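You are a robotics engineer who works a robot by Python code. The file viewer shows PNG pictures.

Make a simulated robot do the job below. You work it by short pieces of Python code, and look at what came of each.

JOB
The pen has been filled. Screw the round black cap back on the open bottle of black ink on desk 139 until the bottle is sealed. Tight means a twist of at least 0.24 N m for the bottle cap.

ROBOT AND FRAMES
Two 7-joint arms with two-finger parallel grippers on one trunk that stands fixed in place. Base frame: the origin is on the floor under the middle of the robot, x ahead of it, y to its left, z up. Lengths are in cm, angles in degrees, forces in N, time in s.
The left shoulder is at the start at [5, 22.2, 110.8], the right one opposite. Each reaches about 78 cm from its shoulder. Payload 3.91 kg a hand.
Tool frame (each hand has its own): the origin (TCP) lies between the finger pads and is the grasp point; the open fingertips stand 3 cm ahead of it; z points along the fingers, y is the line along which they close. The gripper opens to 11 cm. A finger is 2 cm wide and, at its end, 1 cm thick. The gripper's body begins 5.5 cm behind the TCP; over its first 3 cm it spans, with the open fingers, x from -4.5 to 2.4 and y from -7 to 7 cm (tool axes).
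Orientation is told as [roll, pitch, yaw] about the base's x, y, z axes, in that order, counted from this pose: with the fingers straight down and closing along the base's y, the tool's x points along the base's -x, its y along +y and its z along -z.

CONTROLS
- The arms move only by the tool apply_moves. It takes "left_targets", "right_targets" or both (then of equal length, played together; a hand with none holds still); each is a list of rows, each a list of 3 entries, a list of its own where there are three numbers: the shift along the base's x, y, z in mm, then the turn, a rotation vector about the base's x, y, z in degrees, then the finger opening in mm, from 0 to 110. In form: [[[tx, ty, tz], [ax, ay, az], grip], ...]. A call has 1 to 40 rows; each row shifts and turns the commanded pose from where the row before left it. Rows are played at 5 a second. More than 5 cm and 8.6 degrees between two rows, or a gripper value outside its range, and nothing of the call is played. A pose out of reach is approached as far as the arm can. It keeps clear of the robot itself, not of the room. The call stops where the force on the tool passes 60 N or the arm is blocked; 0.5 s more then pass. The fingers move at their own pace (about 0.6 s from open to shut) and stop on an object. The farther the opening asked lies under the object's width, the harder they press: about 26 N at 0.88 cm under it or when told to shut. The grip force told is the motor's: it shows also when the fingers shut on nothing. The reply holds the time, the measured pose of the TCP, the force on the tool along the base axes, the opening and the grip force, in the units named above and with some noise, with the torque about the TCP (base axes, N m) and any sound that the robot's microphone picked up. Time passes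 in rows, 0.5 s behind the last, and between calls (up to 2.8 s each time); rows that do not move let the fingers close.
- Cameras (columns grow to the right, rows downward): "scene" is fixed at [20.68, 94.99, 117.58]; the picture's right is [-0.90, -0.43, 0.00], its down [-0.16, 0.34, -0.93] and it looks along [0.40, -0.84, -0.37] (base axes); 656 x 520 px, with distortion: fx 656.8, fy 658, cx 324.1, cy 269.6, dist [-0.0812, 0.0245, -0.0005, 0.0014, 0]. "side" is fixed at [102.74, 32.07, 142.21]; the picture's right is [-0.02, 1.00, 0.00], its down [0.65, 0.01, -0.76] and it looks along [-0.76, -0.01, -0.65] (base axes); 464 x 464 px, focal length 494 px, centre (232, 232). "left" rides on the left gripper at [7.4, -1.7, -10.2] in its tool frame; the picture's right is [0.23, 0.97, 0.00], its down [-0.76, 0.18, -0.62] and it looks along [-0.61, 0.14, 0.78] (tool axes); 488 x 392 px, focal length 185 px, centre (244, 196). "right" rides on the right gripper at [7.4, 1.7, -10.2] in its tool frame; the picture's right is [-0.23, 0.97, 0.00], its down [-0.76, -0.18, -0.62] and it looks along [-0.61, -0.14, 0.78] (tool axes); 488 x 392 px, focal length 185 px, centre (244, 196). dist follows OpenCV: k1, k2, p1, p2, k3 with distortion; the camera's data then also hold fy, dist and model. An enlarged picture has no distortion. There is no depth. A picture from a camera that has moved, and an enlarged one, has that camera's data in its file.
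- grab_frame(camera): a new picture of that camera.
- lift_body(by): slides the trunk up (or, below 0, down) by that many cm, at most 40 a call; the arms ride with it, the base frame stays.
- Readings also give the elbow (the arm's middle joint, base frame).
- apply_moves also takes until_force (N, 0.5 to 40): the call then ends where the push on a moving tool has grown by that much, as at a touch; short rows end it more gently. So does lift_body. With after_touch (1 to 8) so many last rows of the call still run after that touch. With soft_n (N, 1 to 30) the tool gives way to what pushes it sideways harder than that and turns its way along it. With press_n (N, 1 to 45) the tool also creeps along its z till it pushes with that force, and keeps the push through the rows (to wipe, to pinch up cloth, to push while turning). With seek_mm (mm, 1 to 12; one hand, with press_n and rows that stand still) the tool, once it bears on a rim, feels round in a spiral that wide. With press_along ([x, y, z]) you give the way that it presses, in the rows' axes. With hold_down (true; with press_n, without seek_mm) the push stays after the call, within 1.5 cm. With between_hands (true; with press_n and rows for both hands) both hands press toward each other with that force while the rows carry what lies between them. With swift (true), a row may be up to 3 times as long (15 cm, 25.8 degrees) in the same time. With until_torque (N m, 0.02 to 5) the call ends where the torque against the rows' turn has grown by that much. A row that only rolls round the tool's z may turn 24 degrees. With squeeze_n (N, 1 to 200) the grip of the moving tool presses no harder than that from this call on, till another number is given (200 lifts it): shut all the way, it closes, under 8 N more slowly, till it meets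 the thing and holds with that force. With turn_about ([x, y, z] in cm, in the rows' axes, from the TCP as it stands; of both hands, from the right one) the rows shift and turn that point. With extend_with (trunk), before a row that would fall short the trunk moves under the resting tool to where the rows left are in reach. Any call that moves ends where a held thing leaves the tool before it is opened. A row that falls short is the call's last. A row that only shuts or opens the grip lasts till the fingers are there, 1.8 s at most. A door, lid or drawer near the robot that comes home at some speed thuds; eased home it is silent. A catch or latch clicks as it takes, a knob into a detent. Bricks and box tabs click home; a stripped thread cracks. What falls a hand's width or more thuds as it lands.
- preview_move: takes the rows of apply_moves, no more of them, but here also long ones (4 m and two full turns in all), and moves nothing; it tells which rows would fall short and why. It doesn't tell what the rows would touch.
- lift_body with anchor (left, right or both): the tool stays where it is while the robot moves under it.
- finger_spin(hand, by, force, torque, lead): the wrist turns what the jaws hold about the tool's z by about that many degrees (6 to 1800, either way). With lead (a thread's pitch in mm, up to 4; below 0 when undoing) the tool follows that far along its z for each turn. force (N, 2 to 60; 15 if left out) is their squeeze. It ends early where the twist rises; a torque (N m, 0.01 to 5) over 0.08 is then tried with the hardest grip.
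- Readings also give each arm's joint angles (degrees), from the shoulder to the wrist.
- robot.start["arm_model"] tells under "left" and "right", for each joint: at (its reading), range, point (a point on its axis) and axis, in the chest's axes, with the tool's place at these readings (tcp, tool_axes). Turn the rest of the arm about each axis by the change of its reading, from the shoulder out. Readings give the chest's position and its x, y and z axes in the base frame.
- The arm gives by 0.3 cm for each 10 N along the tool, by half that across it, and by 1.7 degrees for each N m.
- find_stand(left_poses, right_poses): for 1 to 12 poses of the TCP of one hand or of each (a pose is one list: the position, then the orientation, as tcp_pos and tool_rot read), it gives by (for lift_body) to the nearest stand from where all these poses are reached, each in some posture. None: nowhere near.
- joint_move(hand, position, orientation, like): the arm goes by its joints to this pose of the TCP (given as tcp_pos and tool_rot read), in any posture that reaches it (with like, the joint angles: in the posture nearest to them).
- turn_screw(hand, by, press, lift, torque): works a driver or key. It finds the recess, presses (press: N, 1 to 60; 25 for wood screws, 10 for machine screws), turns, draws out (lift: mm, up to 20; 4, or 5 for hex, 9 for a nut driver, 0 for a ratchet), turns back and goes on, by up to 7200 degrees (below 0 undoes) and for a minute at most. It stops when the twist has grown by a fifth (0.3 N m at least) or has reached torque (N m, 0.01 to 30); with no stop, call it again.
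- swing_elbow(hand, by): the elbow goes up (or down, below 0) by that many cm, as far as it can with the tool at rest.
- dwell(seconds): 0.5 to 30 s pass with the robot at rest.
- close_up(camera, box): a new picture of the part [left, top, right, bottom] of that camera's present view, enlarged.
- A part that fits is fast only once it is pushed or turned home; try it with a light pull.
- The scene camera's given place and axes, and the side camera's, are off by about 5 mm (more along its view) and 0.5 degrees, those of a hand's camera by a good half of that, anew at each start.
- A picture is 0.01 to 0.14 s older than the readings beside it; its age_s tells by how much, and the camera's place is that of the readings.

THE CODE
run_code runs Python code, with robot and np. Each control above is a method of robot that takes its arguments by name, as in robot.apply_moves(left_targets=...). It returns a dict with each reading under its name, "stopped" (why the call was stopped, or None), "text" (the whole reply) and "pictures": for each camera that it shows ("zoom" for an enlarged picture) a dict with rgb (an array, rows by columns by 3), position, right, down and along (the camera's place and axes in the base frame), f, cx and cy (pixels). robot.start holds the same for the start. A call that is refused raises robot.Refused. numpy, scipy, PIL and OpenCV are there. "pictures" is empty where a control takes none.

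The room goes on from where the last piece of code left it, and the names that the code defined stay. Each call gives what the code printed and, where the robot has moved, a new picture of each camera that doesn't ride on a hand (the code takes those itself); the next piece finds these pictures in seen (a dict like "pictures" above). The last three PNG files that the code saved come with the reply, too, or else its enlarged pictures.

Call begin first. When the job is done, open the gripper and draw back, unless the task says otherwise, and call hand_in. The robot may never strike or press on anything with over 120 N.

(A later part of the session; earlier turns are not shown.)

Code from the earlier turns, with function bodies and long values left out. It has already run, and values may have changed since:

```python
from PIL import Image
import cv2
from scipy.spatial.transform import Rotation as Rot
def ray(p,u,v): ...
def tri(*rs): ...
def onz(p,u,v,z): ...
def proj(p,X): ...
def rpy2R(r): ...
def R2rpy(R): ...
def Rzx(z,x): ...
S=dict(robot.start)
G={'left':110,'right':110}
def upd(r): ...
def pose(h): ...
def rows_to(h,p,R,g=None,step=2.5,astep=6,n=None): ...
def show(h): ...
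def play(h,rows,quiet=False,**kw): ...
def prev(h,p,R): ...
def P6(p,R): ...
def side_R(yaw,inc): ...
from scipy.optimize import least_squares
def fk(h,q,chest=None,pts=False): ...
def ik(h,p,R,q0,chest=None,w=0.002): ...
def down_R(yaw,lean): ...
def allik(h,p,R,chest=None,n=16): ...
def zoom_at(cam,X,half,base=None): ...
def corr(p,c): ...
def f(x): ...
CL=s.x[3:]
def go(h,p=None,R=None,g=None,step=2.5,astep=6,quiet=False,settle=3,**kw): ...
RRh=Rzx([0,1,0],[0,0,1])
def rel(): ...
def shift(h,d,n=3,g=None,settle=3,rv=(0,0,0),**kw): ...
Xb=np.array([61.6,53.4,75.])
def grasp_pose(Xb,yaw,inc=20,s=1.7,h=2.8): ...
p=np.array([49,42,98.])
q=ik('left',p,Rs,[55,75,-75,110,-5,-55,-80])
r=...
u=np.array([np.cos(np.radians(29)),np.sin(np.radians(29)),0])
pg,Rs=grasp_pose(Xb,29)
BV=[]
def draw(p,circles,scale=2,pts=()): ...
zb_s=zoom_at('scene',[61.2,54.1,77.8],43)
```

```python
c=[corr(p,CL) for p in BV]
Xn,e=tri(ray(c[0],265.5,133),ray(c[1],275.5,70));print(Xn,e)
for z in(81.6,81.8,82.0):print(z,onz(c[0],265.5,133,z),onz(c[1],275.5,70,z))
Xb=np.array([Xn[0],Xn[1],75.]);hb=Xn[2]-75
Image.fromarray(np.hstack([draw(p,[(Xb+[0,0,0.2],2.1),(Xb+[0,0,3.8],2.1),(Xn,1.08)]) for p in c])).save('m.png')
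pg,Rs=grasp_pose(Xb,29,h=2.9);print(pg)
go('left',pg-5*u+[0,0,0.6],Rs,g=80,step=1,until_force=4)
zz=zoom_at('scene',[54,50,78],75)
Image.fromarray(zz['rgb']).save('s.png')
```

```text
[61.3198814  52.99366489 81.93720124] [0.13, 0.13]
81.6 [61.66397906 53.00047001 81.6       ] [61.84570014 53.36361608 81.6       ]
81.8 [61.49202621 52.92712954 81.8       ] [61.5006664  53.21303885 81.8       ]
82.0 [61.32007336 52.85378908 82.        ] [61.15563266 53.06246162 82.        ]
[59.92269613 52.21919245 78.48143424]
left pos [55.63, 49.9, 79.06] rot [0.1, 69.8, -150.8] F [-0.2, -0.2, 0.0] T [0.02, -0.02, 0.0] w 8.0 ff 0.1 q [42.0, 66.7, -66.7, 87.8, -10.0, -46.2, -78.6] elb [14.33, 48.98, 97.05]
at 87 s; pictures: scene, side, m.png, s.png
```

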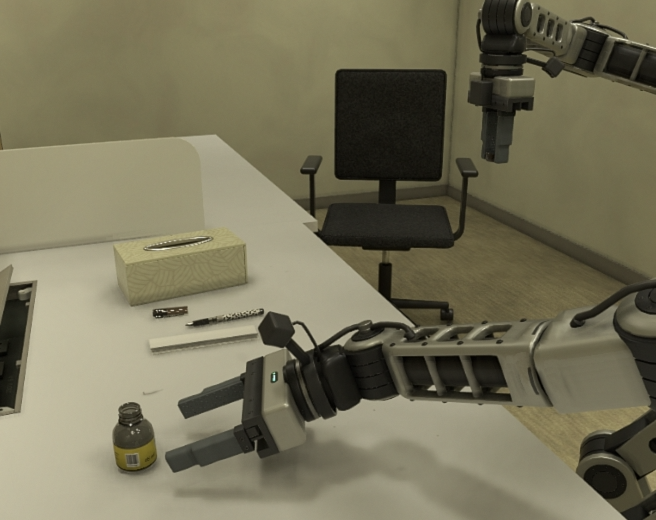

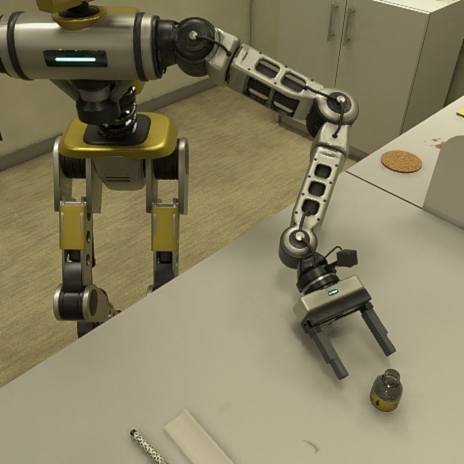

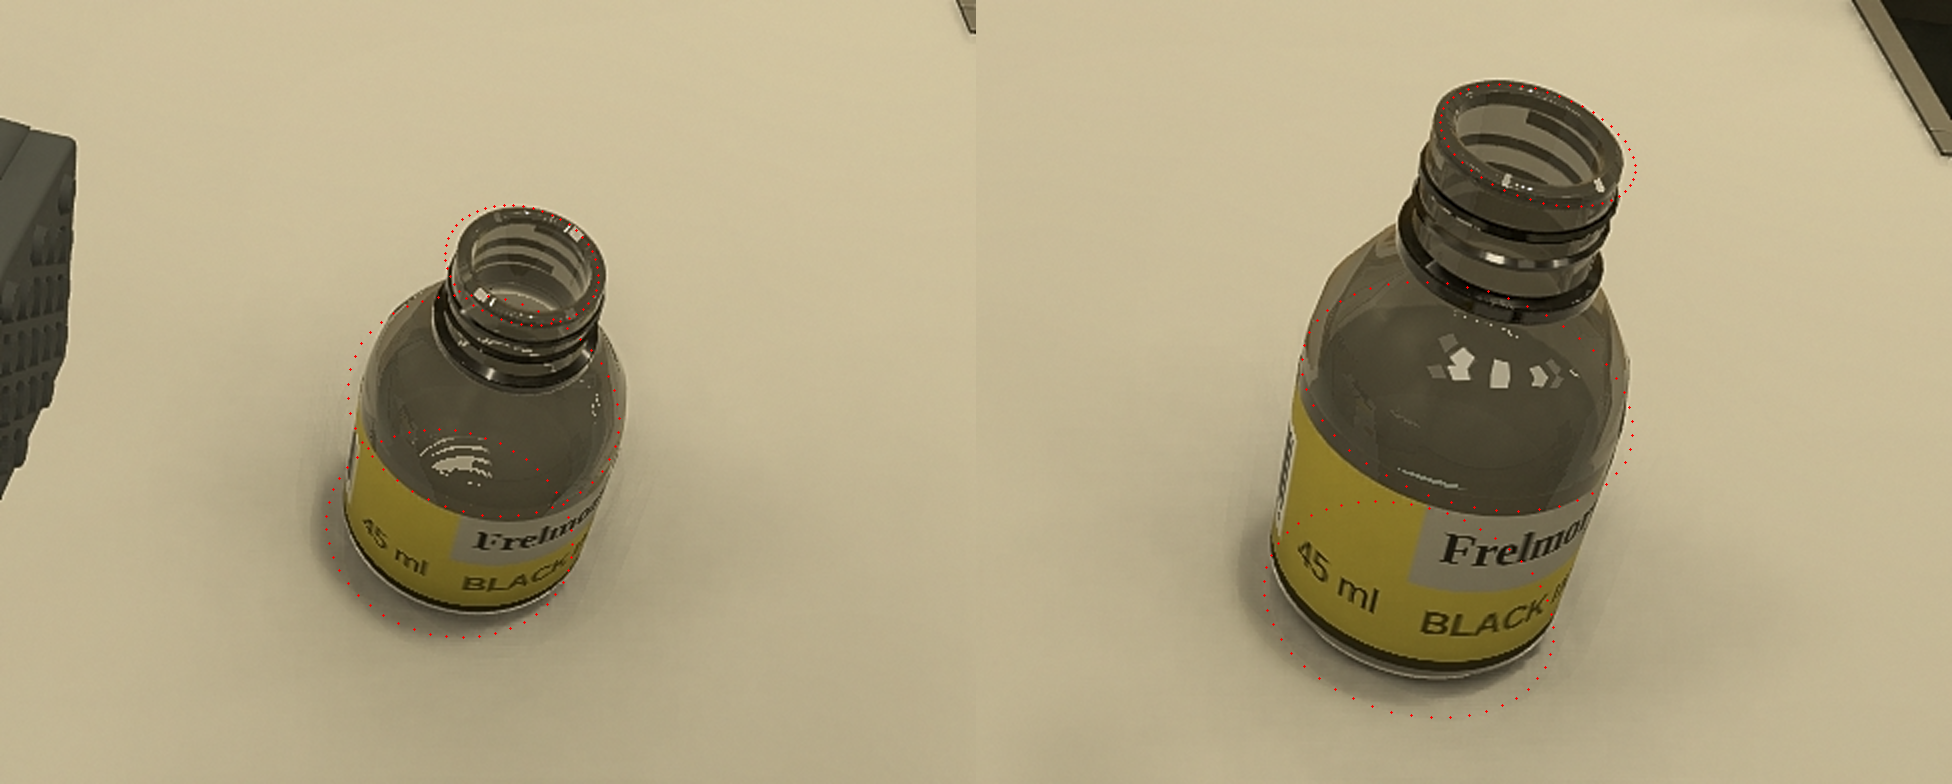

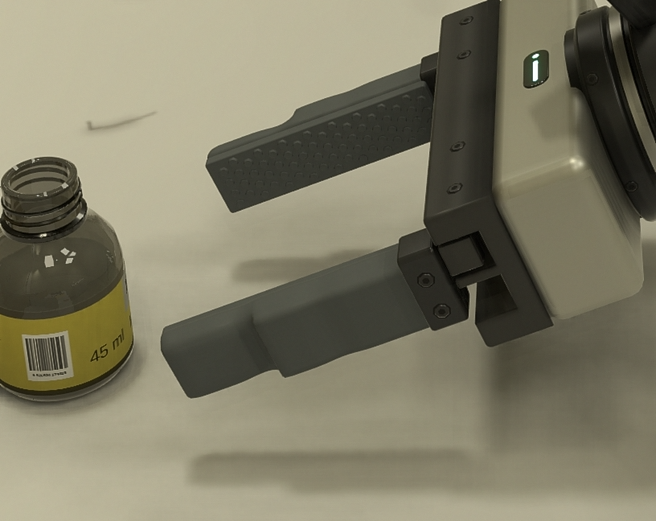

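```python
Xb=np.array([61.7,53.2,75.]);hb=6.6
pg,Rs=grasp_pose(Xb,29,h=2.85);print(pg)
go('left',pg,Rs,g=80,step=0.8,until_force=4)
upd(robot.dwell(seconds=0.5));show('left')
p1=zoom_at('left',Xb+[0,0,3.5],75)
Image.fromarray(draw(corr(p1,CL),[(Xb+[0,0,0.2],2.1),(Xb+[0,0,hb],1.08)])).save('m.png')
Image.fromarray(zoom_at('scene',[59,53,78],55)['rgb']).save('s.png')
Image.fromarray(zoom_at('side',[61,54,78],50)['rgb']).save('d.png')
```

```text
[60.30281474 52.42552756 78.43143424]
left pos [60.41, 52.41, 78.6] rot [0.1, 69.7, -150.8] F [0.2, -0.4, 0.6] T [-0.02, 0.0, 0.04] w 8.0 ff 0.0 q [47.1, 58.6, -66.5, 70.6, -8.6, -36.8, -83.1] elb [18.05, 46.89, 95.57]
left pos [60.36, 52.43, 78.59] rot [0.1, 69.8, -150.8] F [0.1, 0.4, 0.0] T [-0.01, -0.01, -0.01] w 8.0 ff 0.0 q [47.1, 58.7, -66.5, 70.7, -8.6, -36.8, -83.0] elb [18.1, 46.74, 95.61]
at 90 s; pictures: scene, side, m.png, s.png, d.png
```

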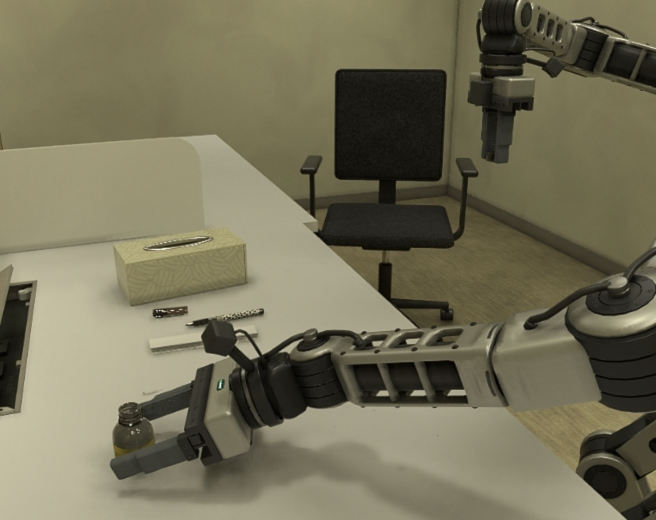

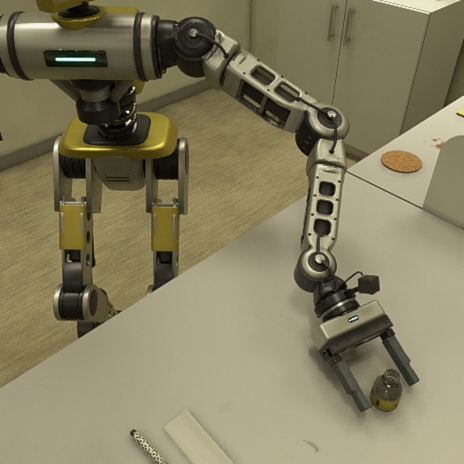

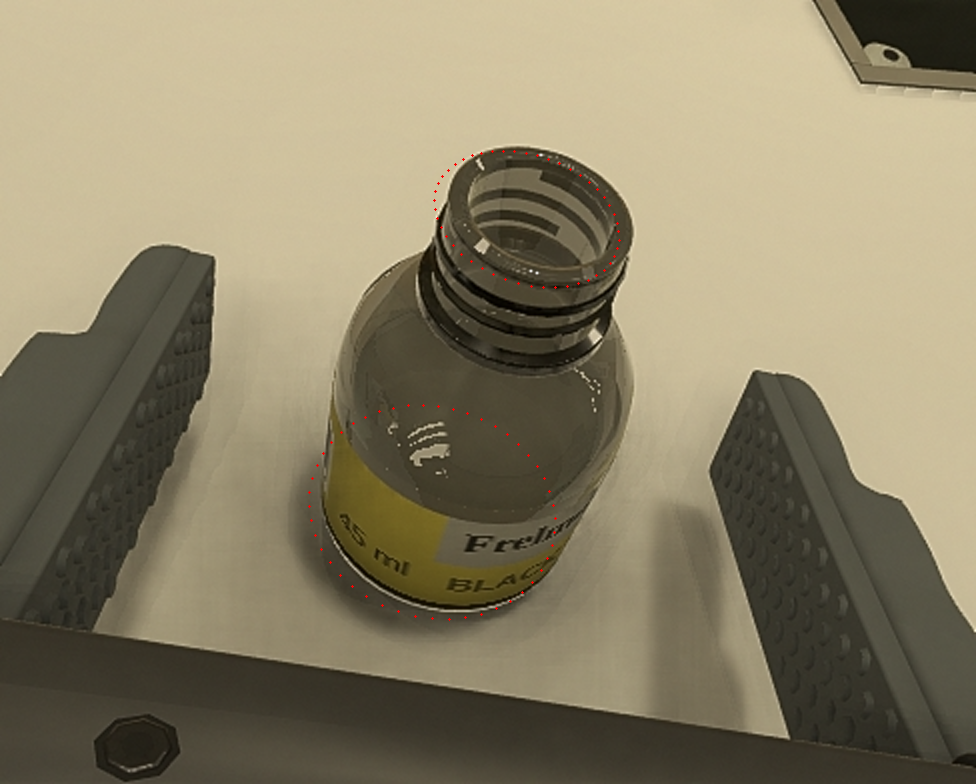

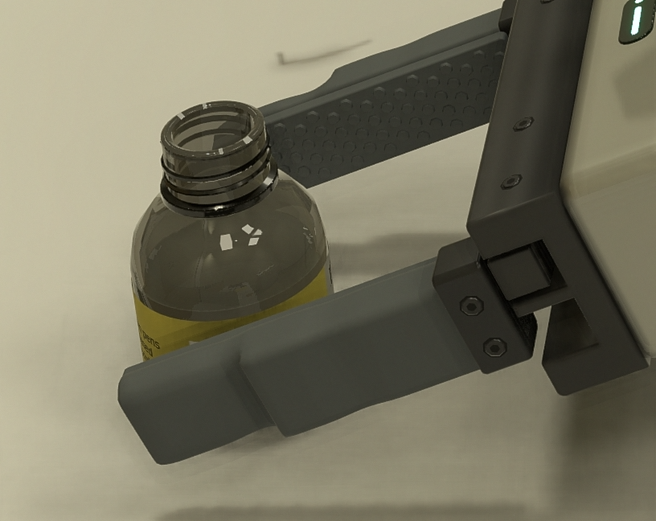

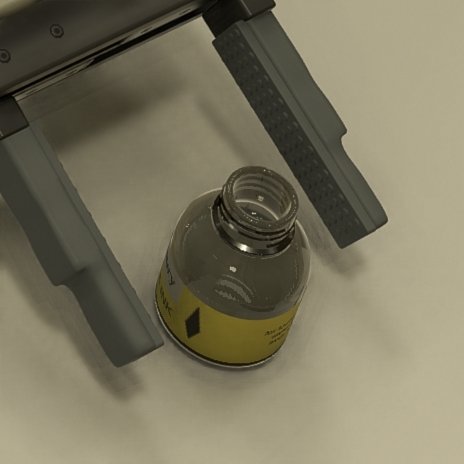

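```python
v=np.array([-u[1],u[0],0])
shift('left',-0.17*v+0.1*u+np.array([0,0,-0.25]),n=2,g=60,until_force=4)
play('left',[[[0,0,0],[0,0,0],50]]*2,quiet=True)
play('left',[[[0,0,0],[0,0,0],0]]*5,squeeze_n=6)
play('left',[[[0,0,0],[0,0,0],0]]*4,squeeze_n=200)
r=upd(robot.dwell(seconds=0.6));show('left');print(r['left_mean force'])
pG,RG=pose('left')
p1=zoom_at('left',Xb+[0,0,3.5],75);pbot0=p1
Image.fromarray(draw(corr(p1,CL),[(Xb+[0,0,0.2],2.1),(Xb+[0,0,hb],1.08)])).save('m.png')
Image.fromarray(zoom_at('scene',[59,53,78],55)['rgb']).save('s.png')
Image.fromarray(zoom_at('side',[61,54,78],50)['rgb']).save('d.png')
```

```text
left pos [60.51, 52.38, 78.46] rot [0.1, 69.8, -150.9] F [-0.4, -0.8, -0.4] T [-0.01, 0.01, 0.0] w 5.97 ff 0.1 q [47.1, 58.1, -66.5, 70.0, -9.0, -36.6, -82.9] elb [18.21, 46.66, 95.07]
left pos [60.52, 52.4, 78.49] rot [0.0, 70.0, -151.0] F [-0.8, 0.2, 2.3] T [-0.02, 0.0, 0.04] w 4.13 ff 7.4 q [47.0, 58.0, -66.4, 69.9, -9.3, -36.6, -82.7] elb [18.21, 46.66, 95.07]
left pos [60.51, 52.39, 78.49] rot [0.1, 70.1, -150.9] F [-0.1, -0.1, 3.2] T [0.03, 0.03, 0.0] w 4.1 ff 25.3 q [47.0, 58.0, -66.4, 69.9, -9.4, -36.6, -82.6] elb [18.21, 46.66, 95.07]
left pos [60.51, 52.39, 78.49] rot [0.1, 70.1, -150.9] F [-0.5, 0.7, 2.0] T [-0.04, 0.0, 0.01] w 4.1 ff 25.1 q [47.0, 58.0, -66.4, 69.9, -9.4, -36.6, -82.6] elb [18.21, 46.66, 95.07]
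[0.16, -0.1, 2.47]
at 96 s; pictures: scene, side, m.png, s.png, d.png
```

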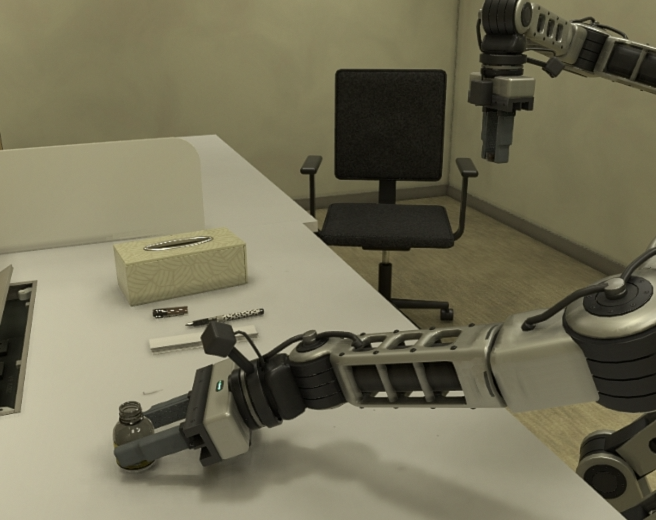

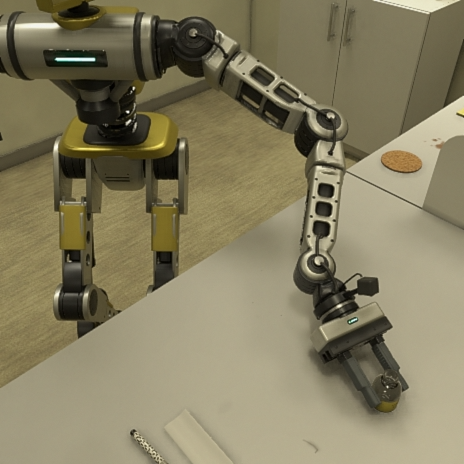

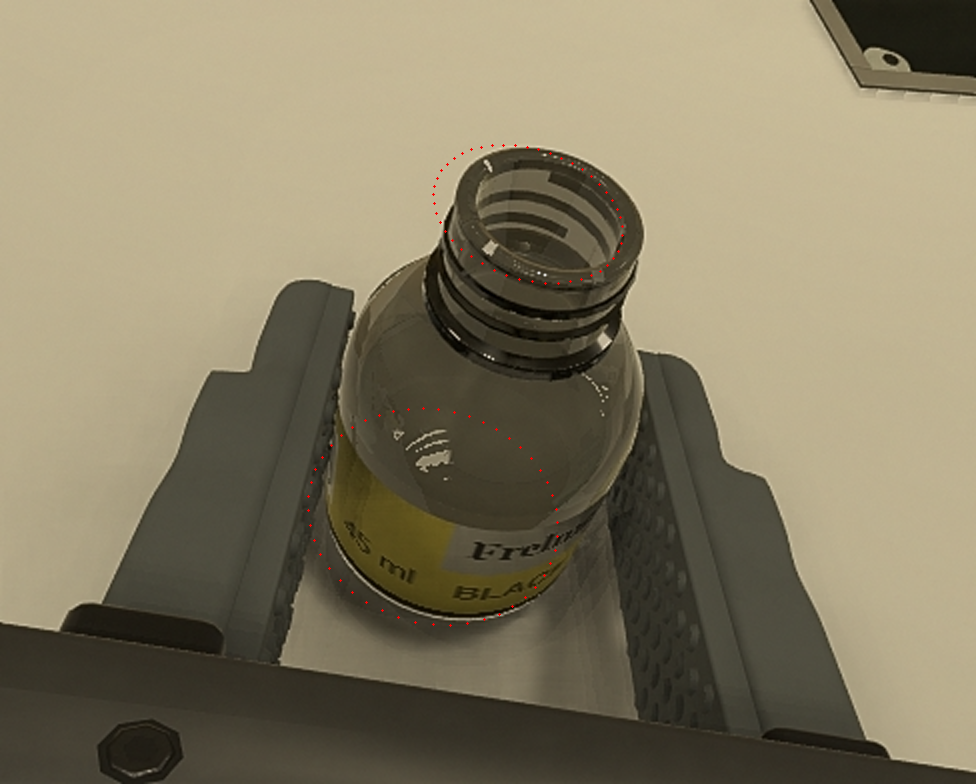

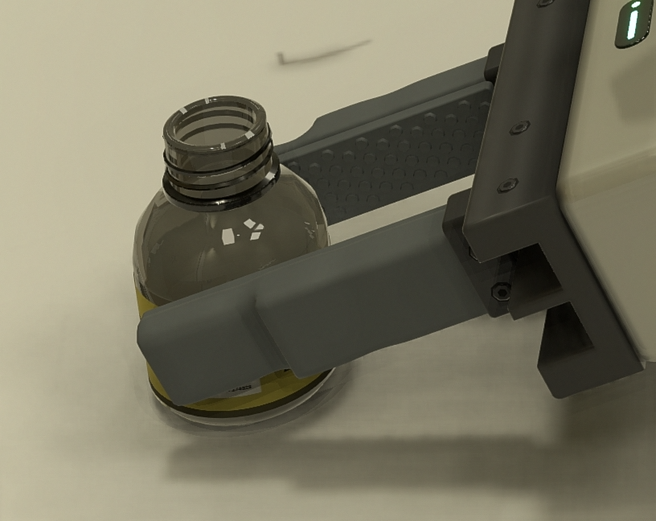

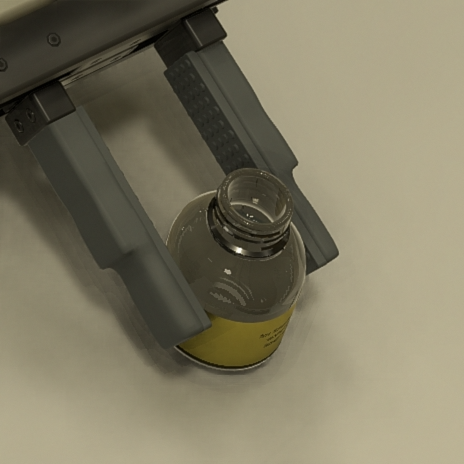

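```python
def smooth(h,p,R,n,g=None,**kw):
    p0,Rc=pose(h);d=np.array(p,float)-p0;rv=Rot.from_matrix(R@Rc.T).as_rotvec(degrees=True)
    s=np.diff(0.5-0.5*np.cos(np.linspace(0,np.pi,n+1)));g=G[h] if g is None else g
    rows=[[list(map(float,d*10*k)),list(map(float,rv*k)),g] for k in s]+[[[0,0,0],[0,0,0],g]]*3
    t=robot.preview_move(**{h+'_targets':rows})['text']
    if 'every row is in reach' not in t:print('NOT PLAYED',t);return None
    return play(h,rows,**kw)
Rz=lambda a:Rot.from_euler('z',a,degrees=True).as_matrix()
Xb=np.array([61.8,53.0,75.])
off=RG.T@(Xb-pG);upL=RG.T@np.array([0,0,1.]);print(off,upL)
r=smooth('left',pG+[0,0,5],RG,8);r=upd(robot.dwell(seconds=0.6));print(r['left_mean force'])
Wb=np.array([47,10,80.]);RW=Rz(-49)@RG
print(ik('left',Wb-RW@off,RW,S['left_joint angles']))
for y in(-45,0,45,90,135):print(y,ik('right',Wb+[0,0,9],rpy2R([0,0,y]),S['right_joint angles']))
r=smooth('left',Wb-RW@off,RW,34)
upd(robot.dwell(seconds=0.6));show('left');print(S['chest position'])
p1=zoom_at('left',Wb+[0,0,3.5],75)
Image.fromarray(np.hstack([pbot0['rgb'],p1['rgb']])).save('m.png')
```

```text
[-2.79696269  0.08996146  2.52689664] [ 9.40288127e-01  5.94074084e-04 -3.40379032e-01]
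left pos [60.48, 52.21, 83.34] rot [0.0, 70.0, -151.0] F [0.0, 1.1, -0.7] T [-0.04, 0.02, 0.04] w 4.1 ff 25.2 q [51.4, 62.7, -66.6, 77.2, -0.4, -40.0, -90.6] elb [17.85, 47.64, 97.72]
[0.17, 0.01, -1.15]
(array([  44.,   50.,  -78.,  127.,  -14.,  -56., -101.]), 0.0, array([20., 44., 92.]))
-45 (array([ 93.,  -9., -92.,  59.,  94., -90., 113.]), 0.0, array([ 34., -16., 108.]))
0 (array([ 93.,  -9., -91.,  59.,  93., -90.,  68.]), 0.0, array([ 34., -16., 108.]))
45 (array([ 92.,  -9., -91.,  59.,  93., -90.,  23.]), 0.0, array([ 34., -16., 108.]))
90 (array([ 92.,  -9., -90.,  59.,  92., -90., -22.]), 0.0, array([ 34., -16., 108.]))
135 (array([ 92.,  -9., -90.,  59.,  92., -91., -67.]), 0.0, array([ 34., -16., 108.]))
left pos [45.78, 10.62, 83.39] rot [-0.4, 70.1, 159.8] F [0.8, 0.3, -0.3] T [-0.02, -0.01, 0.0] w 4.1 ff 24.9 q [45.1, 50.6, -78.9, 127.1, -14.5, -56.0, -100.7] elb [20.01, 43.93, 92.37]
left pos [45.79, 10.63, 83.39] rot [-0.4, 70.1, 159.7] F [0.3, 0.5, -0.8] T [0.02, 0.03, -0.03] w 4.1 ff 24.9 q [45.1, 50.6, -78.9, 127.1, -14.5, -56.0, -100.7] elb [20.01, 43.93, 92.37]
[0.04, -0.03, 106.58]
at 107 s; pictures: scene, side, m.png
```

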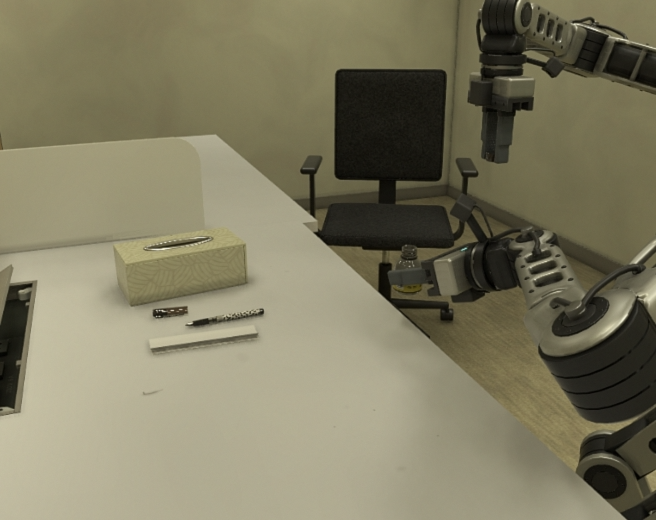

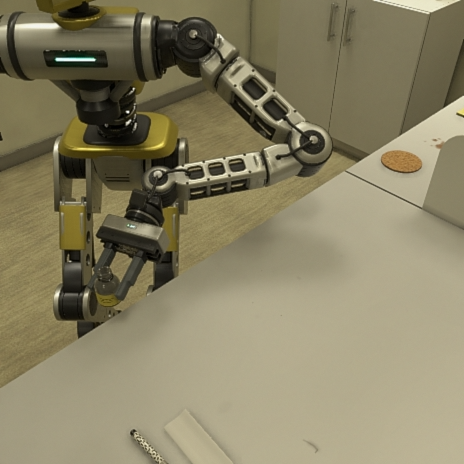

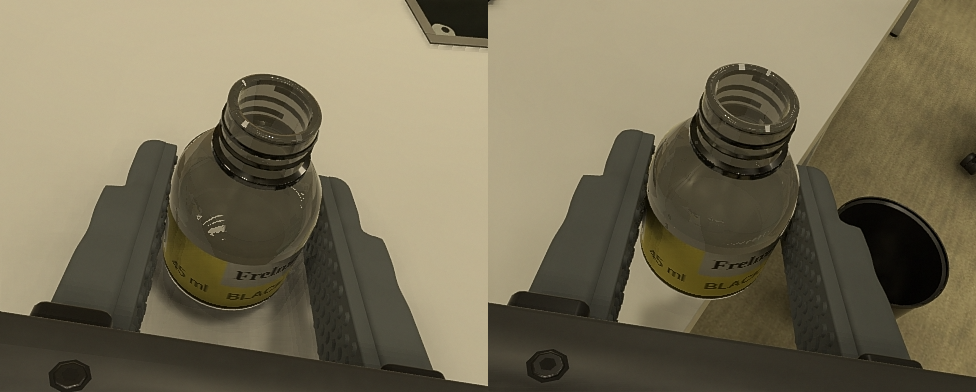

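```python
def neck():
    pL,RL=pose('left');return pL+RL@(off+hb*upL),RL@upL
N,ax=neck();print(N,ax)
def Rcap(psi):
    a=np.radians(psi+180);return Rzx(-ax,[np.cos(a),np.sin(a),0])
go('right',[47,0,101],Rcap(70),g=0)
RV=[]
for psi in(70,160):
    go('right',N+ax*(3.1+5.0),Rcap(psi),g=0,step=1.5,astep=8,until_force=5,quiet=True)
    upd(robot.dwell(seconds=0.6));show('right');show('left')
    p=zoom_at('right',N+ax*2.5,50);RV.append((p,pose('right'),pose('left'),neck()))
ims=[]
for p,(pR,RR),_,(N,ax) in RV:
    ims.append(draw(p,[(N,1.08,ax),(pR+RR[:,2]*1.65,1.39,RR[:,2])]))
Image.fromarray(np.hstack(ims)).save('m.png')
```

```text
[47.09422075 10.04954404 86.49972332] [-0.00101909 -0.00279007  0.99999559]
right pos [46.89, 0.08, 100.95] rot [-0.1, -0.4, 69.9] F [0.5, -0.2, 0.2] T [0.0, 0.0, 0.03] w 2.69 ff 14.9 q [101.8, 9.1, -80.8, 74.1, 98.4, -103.2, -3.1] elb [34.04, -24.98, 112.94]
right pos [47.04, 9.73, 94.94] rot [-0.2, -0.1, 70.2] F [-1.3, -0.4, -0.1] T [0.01, -0.01, -0.02] w 2.69 ff 15.1 q [97.0, -9.0, -85.2, 57.0, 93.6, -96.6, -3.7] elb [33.8, -15.44, 110.16]
left pos [45.79, 10.62, 83.39] rot [-0.4, 70.1, 159.6] F [0.3, -1.5, -0.9] T [0.01, 0.0, -0.01] w 4.1 ff 25.1 q [45.1, 50.6, -78.9, 127.0, -14.6, -56.0, -100.6] elb [19.79, 43.65, 92.71]
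right pos [47.2, 10.13, 94.41] rot [0.0, -0.1, 159.8] F [-0.2, 0.7, 0.0] T [0.0, -0.03, 0.02] w 2.69 ff 15.0 q [96.4, -9.9, -84.6, 55.7, 92.8, -97.1, -93.7] elb [33.74, -14.85, 109.5]
left pos [45.79, 10.62, 83.39] rot [-0.4, 70.1, 159.6] F [0.4, -0.2, -0.7] T [0.01, 0.01, -0.04] w 4.1 ff 25.1 q [45.4, 50.7, -78.8, 127.4, -14.0, -56.3, -100.9] elb [19.73, 43.98, 92.39]
at 118 s; pictures: scene, side, m.png
```

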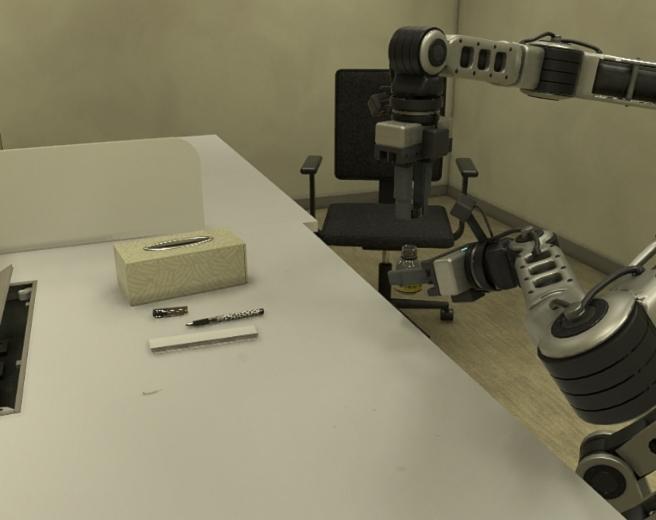

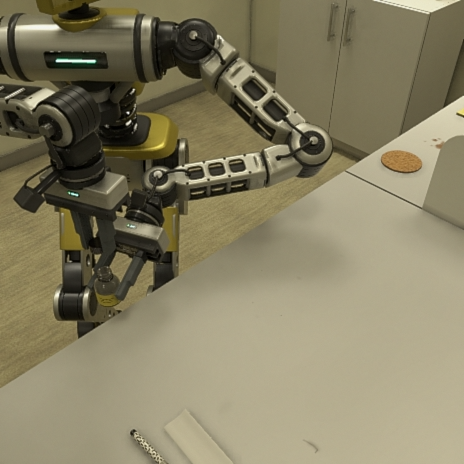

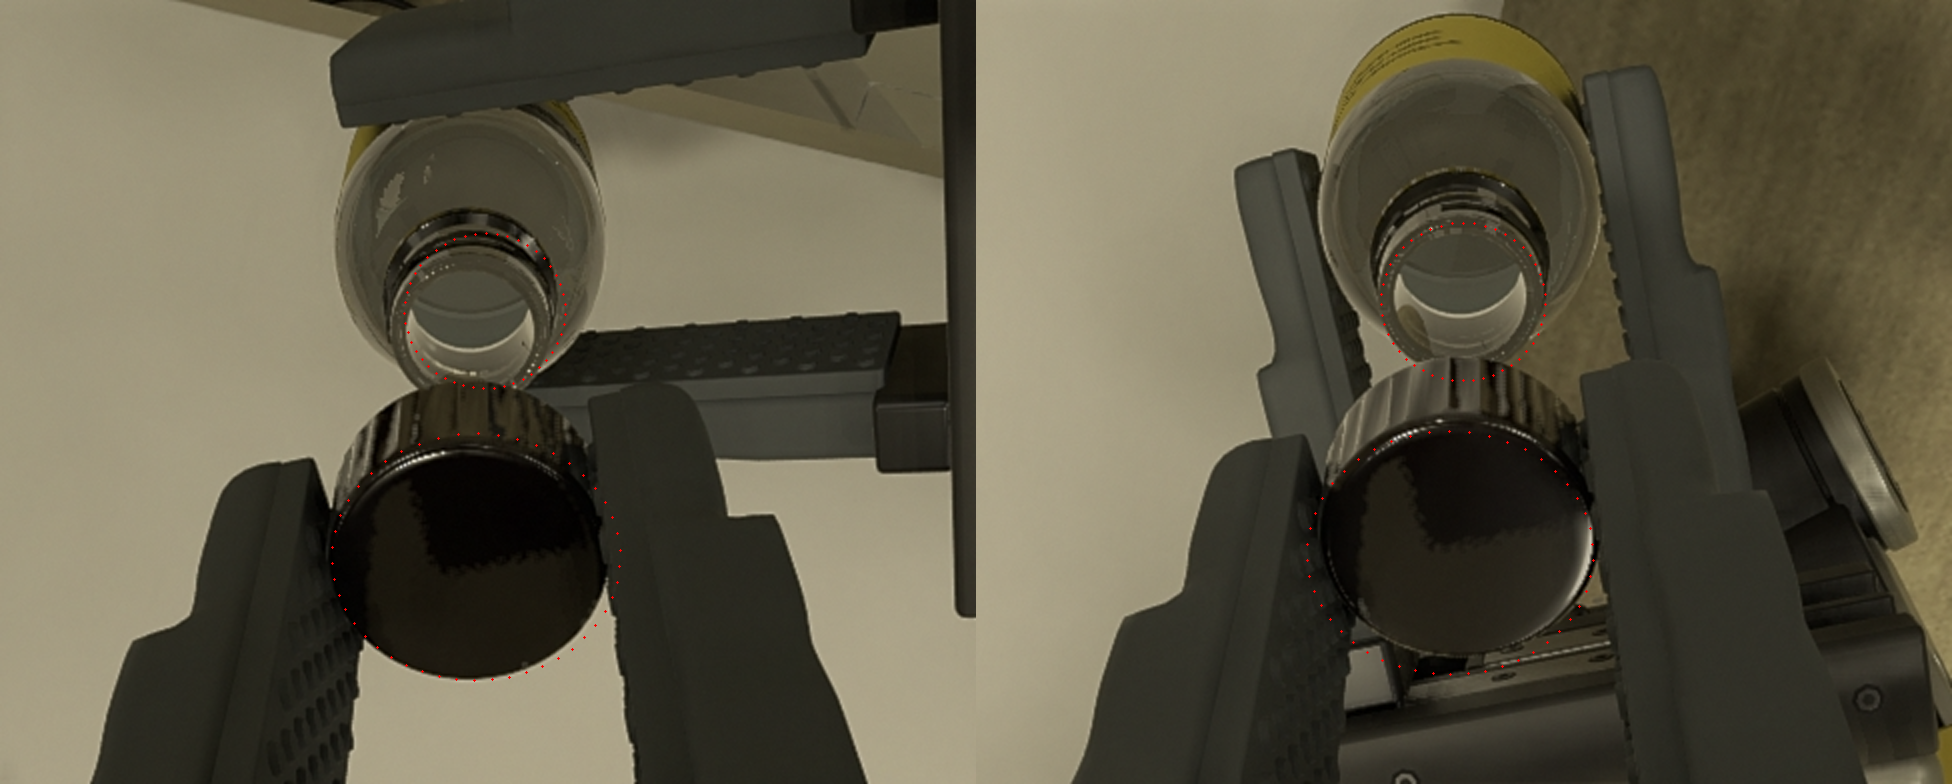

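```python
def toolcam(p,h):
    sg=1 if h=='right' else -1
    al=np.array([-0.606,-0.141*sg,0.783]);al/=np.linalg.norm(al)
    ri=np.array([-0.2268*sg,0.974,0]);ri-=al*(ri@al);ri/=np.linalg.norm(ri)
    q=dict(p);q.update(position=np.array([7.42,1.72*sg,-10.3]),right=ri,down=np.cross(al,ri),along=al);return q
for p,(pR,RR),_,_ in RV:print((RR.T@(p['position']-pR)).round(2),(RR.T@p['along']).round(3),(RR.T@p['right']).round(3))
rs=[]
for (p,(pR,RR),_,(N,ax)),c,n in zip(RV,((234,280),(240.5,267.5)),((235,161.5),(243.5,149))):
    q=toolcam(p,'right');nt=RR.T@(N-pR)
    cc=onz(q,*c,1.65);nn=onz(q,*n,nt[2]);print('cap',cc.round(2),'neck',nn.round(2),'expected',nt.round(2))
    o,d=ray(q,*n);o=o-np.array([cc[0],cc[1],0]);rs.append((pR+RR@o,RR@d))
print(tri(*rs),N)
```

```text
[  7.24   1.61 -10.29] [-0.608 -0.142  0.781] [-0.227  0.974  0.   ]
[  7.37   1.83 -10.26] [-0.606 -0.142  0.782] [-0.228  0.974  0.   ]
cap [0.28 0.05 1.65] neck [-0.15 -0.02  8.44] expected [-0.29  0.08  8.44]
cap [0.3  0.03 1.65] neck [0.08 0.05 7.91] expected [-0.05  0.12  7.91]
(array([47.16521711, 10.01268267, 86.99360338]), [0.07, 0.07]) [47.09320568 10.03726863 86.49972332]
at 118 s; pictures: none, as the robot has not moved
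```

```python
def avgpose(n=4):
    A={'left':[],'right':[]};F={'left':[],'right':[]};T={'left':[],'right':[]}
    for _ in range(n):
        r=upd(robot.dwell(seconds=0.5))
        for h in A:A[h].append(pose(h));F[h].append(r[h+'_mean force']);T[h].append(r[h+'_torque'])
    out={}
    for h in A:
        out[h]=(np.mean([a[0] for a in A[h]],0),Rot.from_matrix(np.array([a[1] for a in A[h]])).mean().as_matrix(),np.mean(F[h],0),np.mean(T[h],0))
        print(h,out[h][0].round(2),R2rpy(out[h][1]).round(1),'F',out[h][2].round(2),'T',out[h][3].round(3),'w',S[h+'_grip_width'])
    return out
Nn=np.array([47.25,10.08,86.5])
go('right',Nn+ax*(3.1+0.8),Rcap(160),g=0,step=0.6,until_force=3,quiet=True)
o=avgpose(3)
def look(X):
    a=zoom_at('left',X,45);b=zoom_at('scene',X+np.array([-0.4,0.7,-0.7]),43);c=zoom_at('side',X+np.array([-0.4,0.7,-0.7]),38)
    Image.fromarray(a['rgb']).resize((976,784),Image.LANCZOS).save('m.png')
    for n,z in(('s',b),('d',c)):
        im=(255*(z['rgb']/255.)**0.65).astype(np.uint8);Image.fromarray(im).resize((im.shape[1]*3//2,im.shape[0]*3//2),Image.LANCZOS).save(n+'.png')
    return a,b,c
L=look(Nn+[0,0,0.3])
```

```text
left [45.79 10.62 83.4 ] [ -0.3  70.1 159.8] F [ 0.25  0.05 -1.07] T [0.013 0.01  0.003] w 4.1
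right [47.22 10.07 90.43] [ -0.2   0.2 160.1] F [ 0.19  0.04 -0.04] T [ 0.01  -0.003  0.003] w 2.69
at 122 s; pictures: scene, side, m.png, s.png, d.png
```

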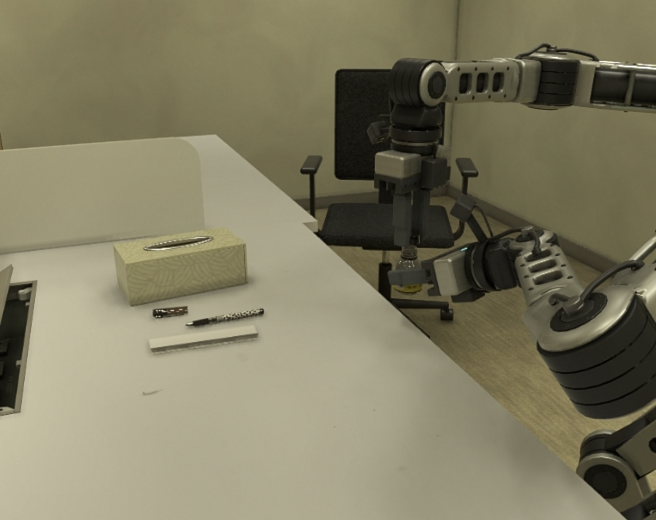

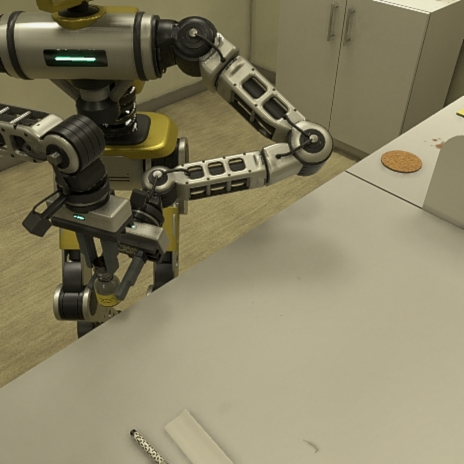

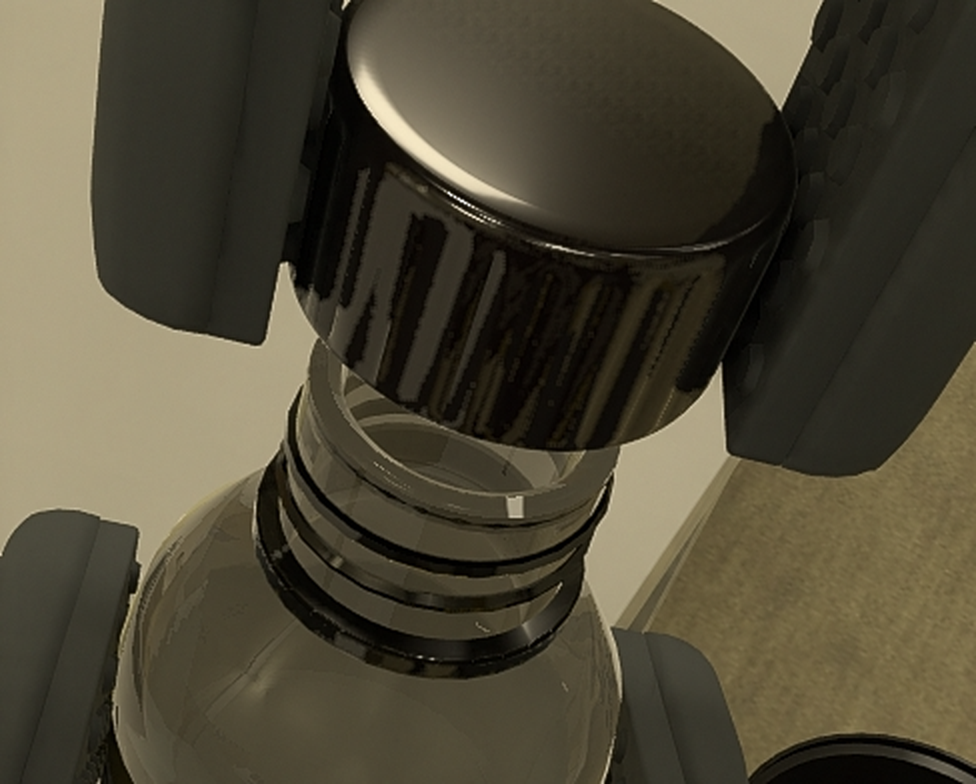

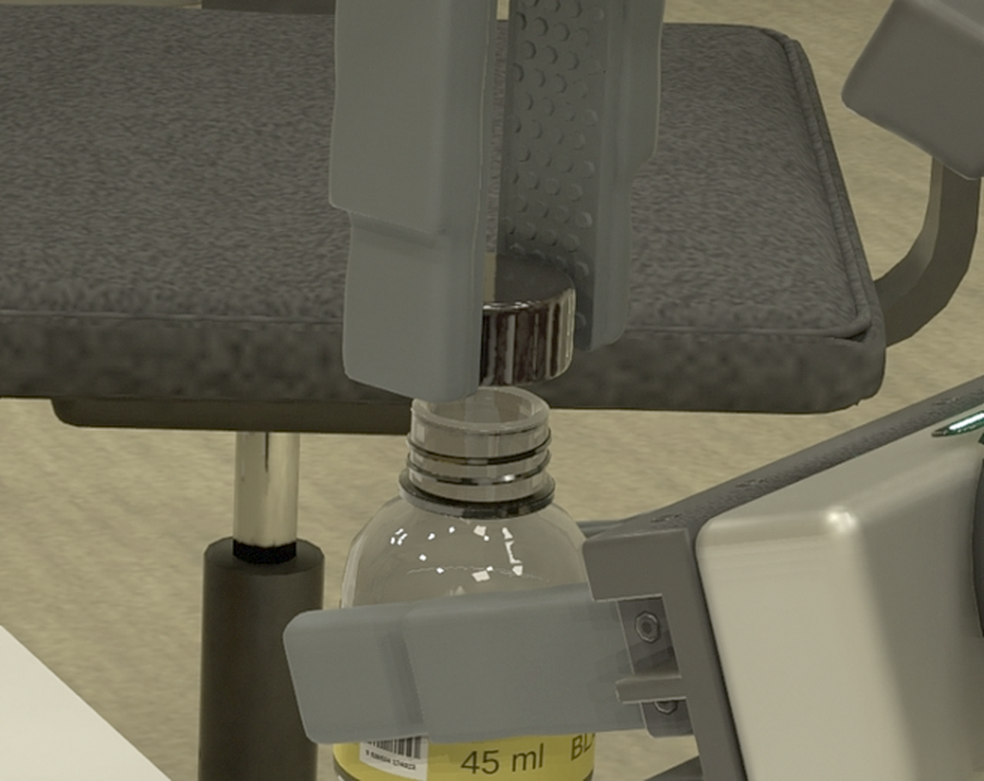

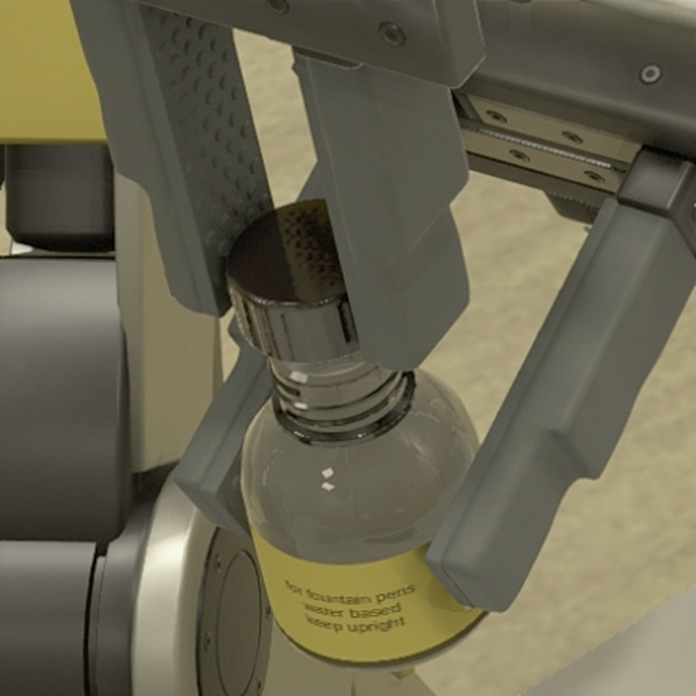

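```python
q=toolcam(L[0],'left')
def fitc(q,pts,r,axis,X0,fixh=True):
    axis=np.array(axis)/np.linalg.norm(axis);e1=np.array([0,1.,0]);e1-=axis*(e1@axis);e2=np.cross(axis,e1)
    def f(x):
        C=X0+x[0]*e1+x[1]*e2;out=[]
        for uv in pts:
            o,d=ray(q,*uv);Y=o+d*((C-o)@axis)/(d@axis);out.append(np.linalg.norm(Y-C)-x[2])
        return np.r_[out,(x[2]-r)*0.3]
    s=least_squares(f,[0,0,r]);return s.x.round(3),np.abs(s.fun).max().round(3)
X0=off+hb*upL;X0[1]=0
capp=np.array([(292,275),(322,336),(360,378),(430,421),(500,444),(560,450),(620,445),(680,419),(712,382)])/2
neckp=np.array([(310,372),(318,405),(380,480),(450,514),(520,525),(580,511),(614,470)])/2
print(fitc(q,capp,1.39,upL,X0+0.8*upL),fitc(q,neckp,1.08,upL,X0))
a,_=fitc(q,capp,1.39,upL,X0+0.8*upL);b,_=fitc(q,neckp,1.08,upL,X0);e1=np.array([0,1.,0]);e2=np.cross(upL,e1)
q2=dict(q);q2['rgb']=(255*(q['rgb']/255.)**0.6).astype(np.uint8)
Cb=X0+b[0]*e1+b[1]*e2
Image.fromarray(draw(q2,[(X0+0.8*upL+a[0]*e1+a[1]*e2,a[2],upL),(Cb,b[2],upL),(Cb-1.35*upL,1.2,upL),(Cb+2.2*upL,1.39,upL)],scale=3)).save('m.png')
```

```text
(array([-0.113,  0.608,  1.454]), np.float64(0.019)) (array([-0.138,  0.427,  1.115]), np.float64(0.022))
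at 122 s; pictures: m.png
```

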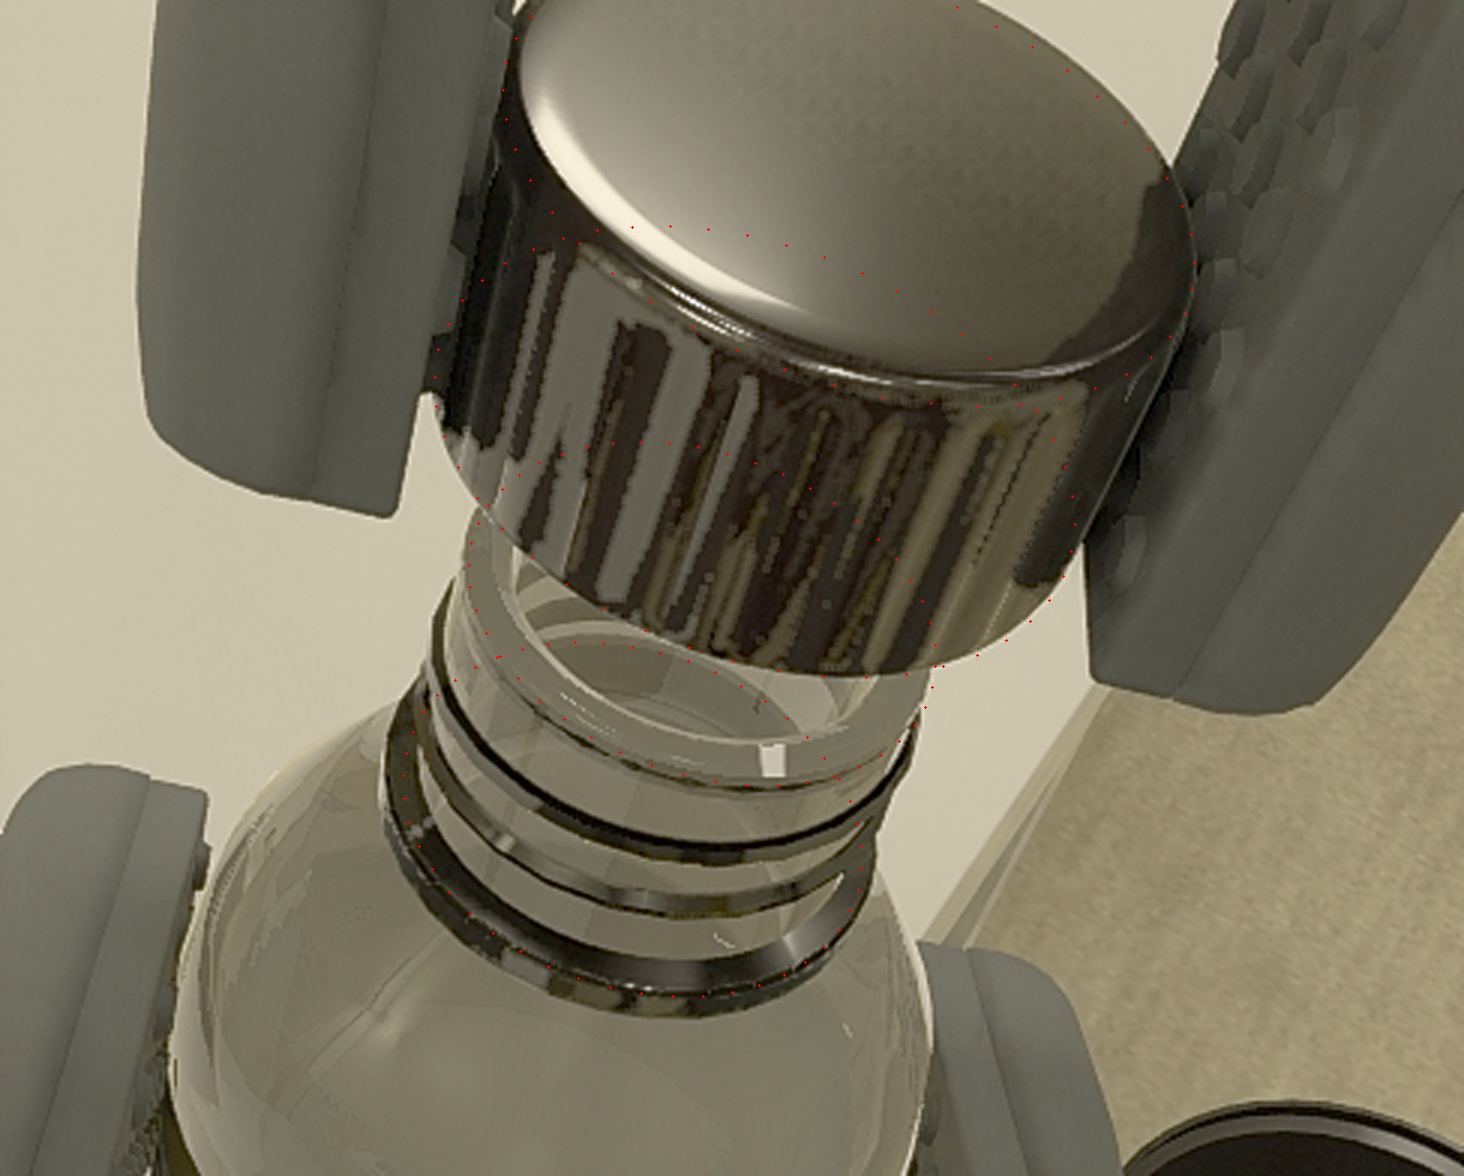

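```python
shift('right',[0,0,0],n=6,rv=ax*50,until_force=3)
o=avgpose(3)
rows=[[[0,0,-5.],[0,0,0],0]]*4+[[[0,0,0],list(map(float,-ax*8)),0]]*22
print(robot.preview_move(right_targets=rows)['text'])
L=look(Nn+[0,0,0.3])
```

```text
right pos [47.17, 10.1, 90.41] rot [-0.2, 0.2, -149.8] F [0.0, -1.0, 0.7] T [0.02, 0.0, -0.02] w 2.69 ff 15.5 q [91.5, -8.9, -86.4, 58.1, 89.5, -93.4, -143.3] elb [34.19, -15.86, 107.61]
left [45.79 10.62 83.39] [ -0.3  70.1 159.8] F [-0.19  0.17 -0.79] T [ 0.     0.03  -0.003] w 4.1
right [47.17 10.1  90.42] [  -0.2    0.2 -149.8] F [0.33 0.1  0.23] T [-0.007  0.01  -0.003] w 2.69
every row is in reach
at 126 s; pictures: scene, side, m.png, s.png, d.png
```

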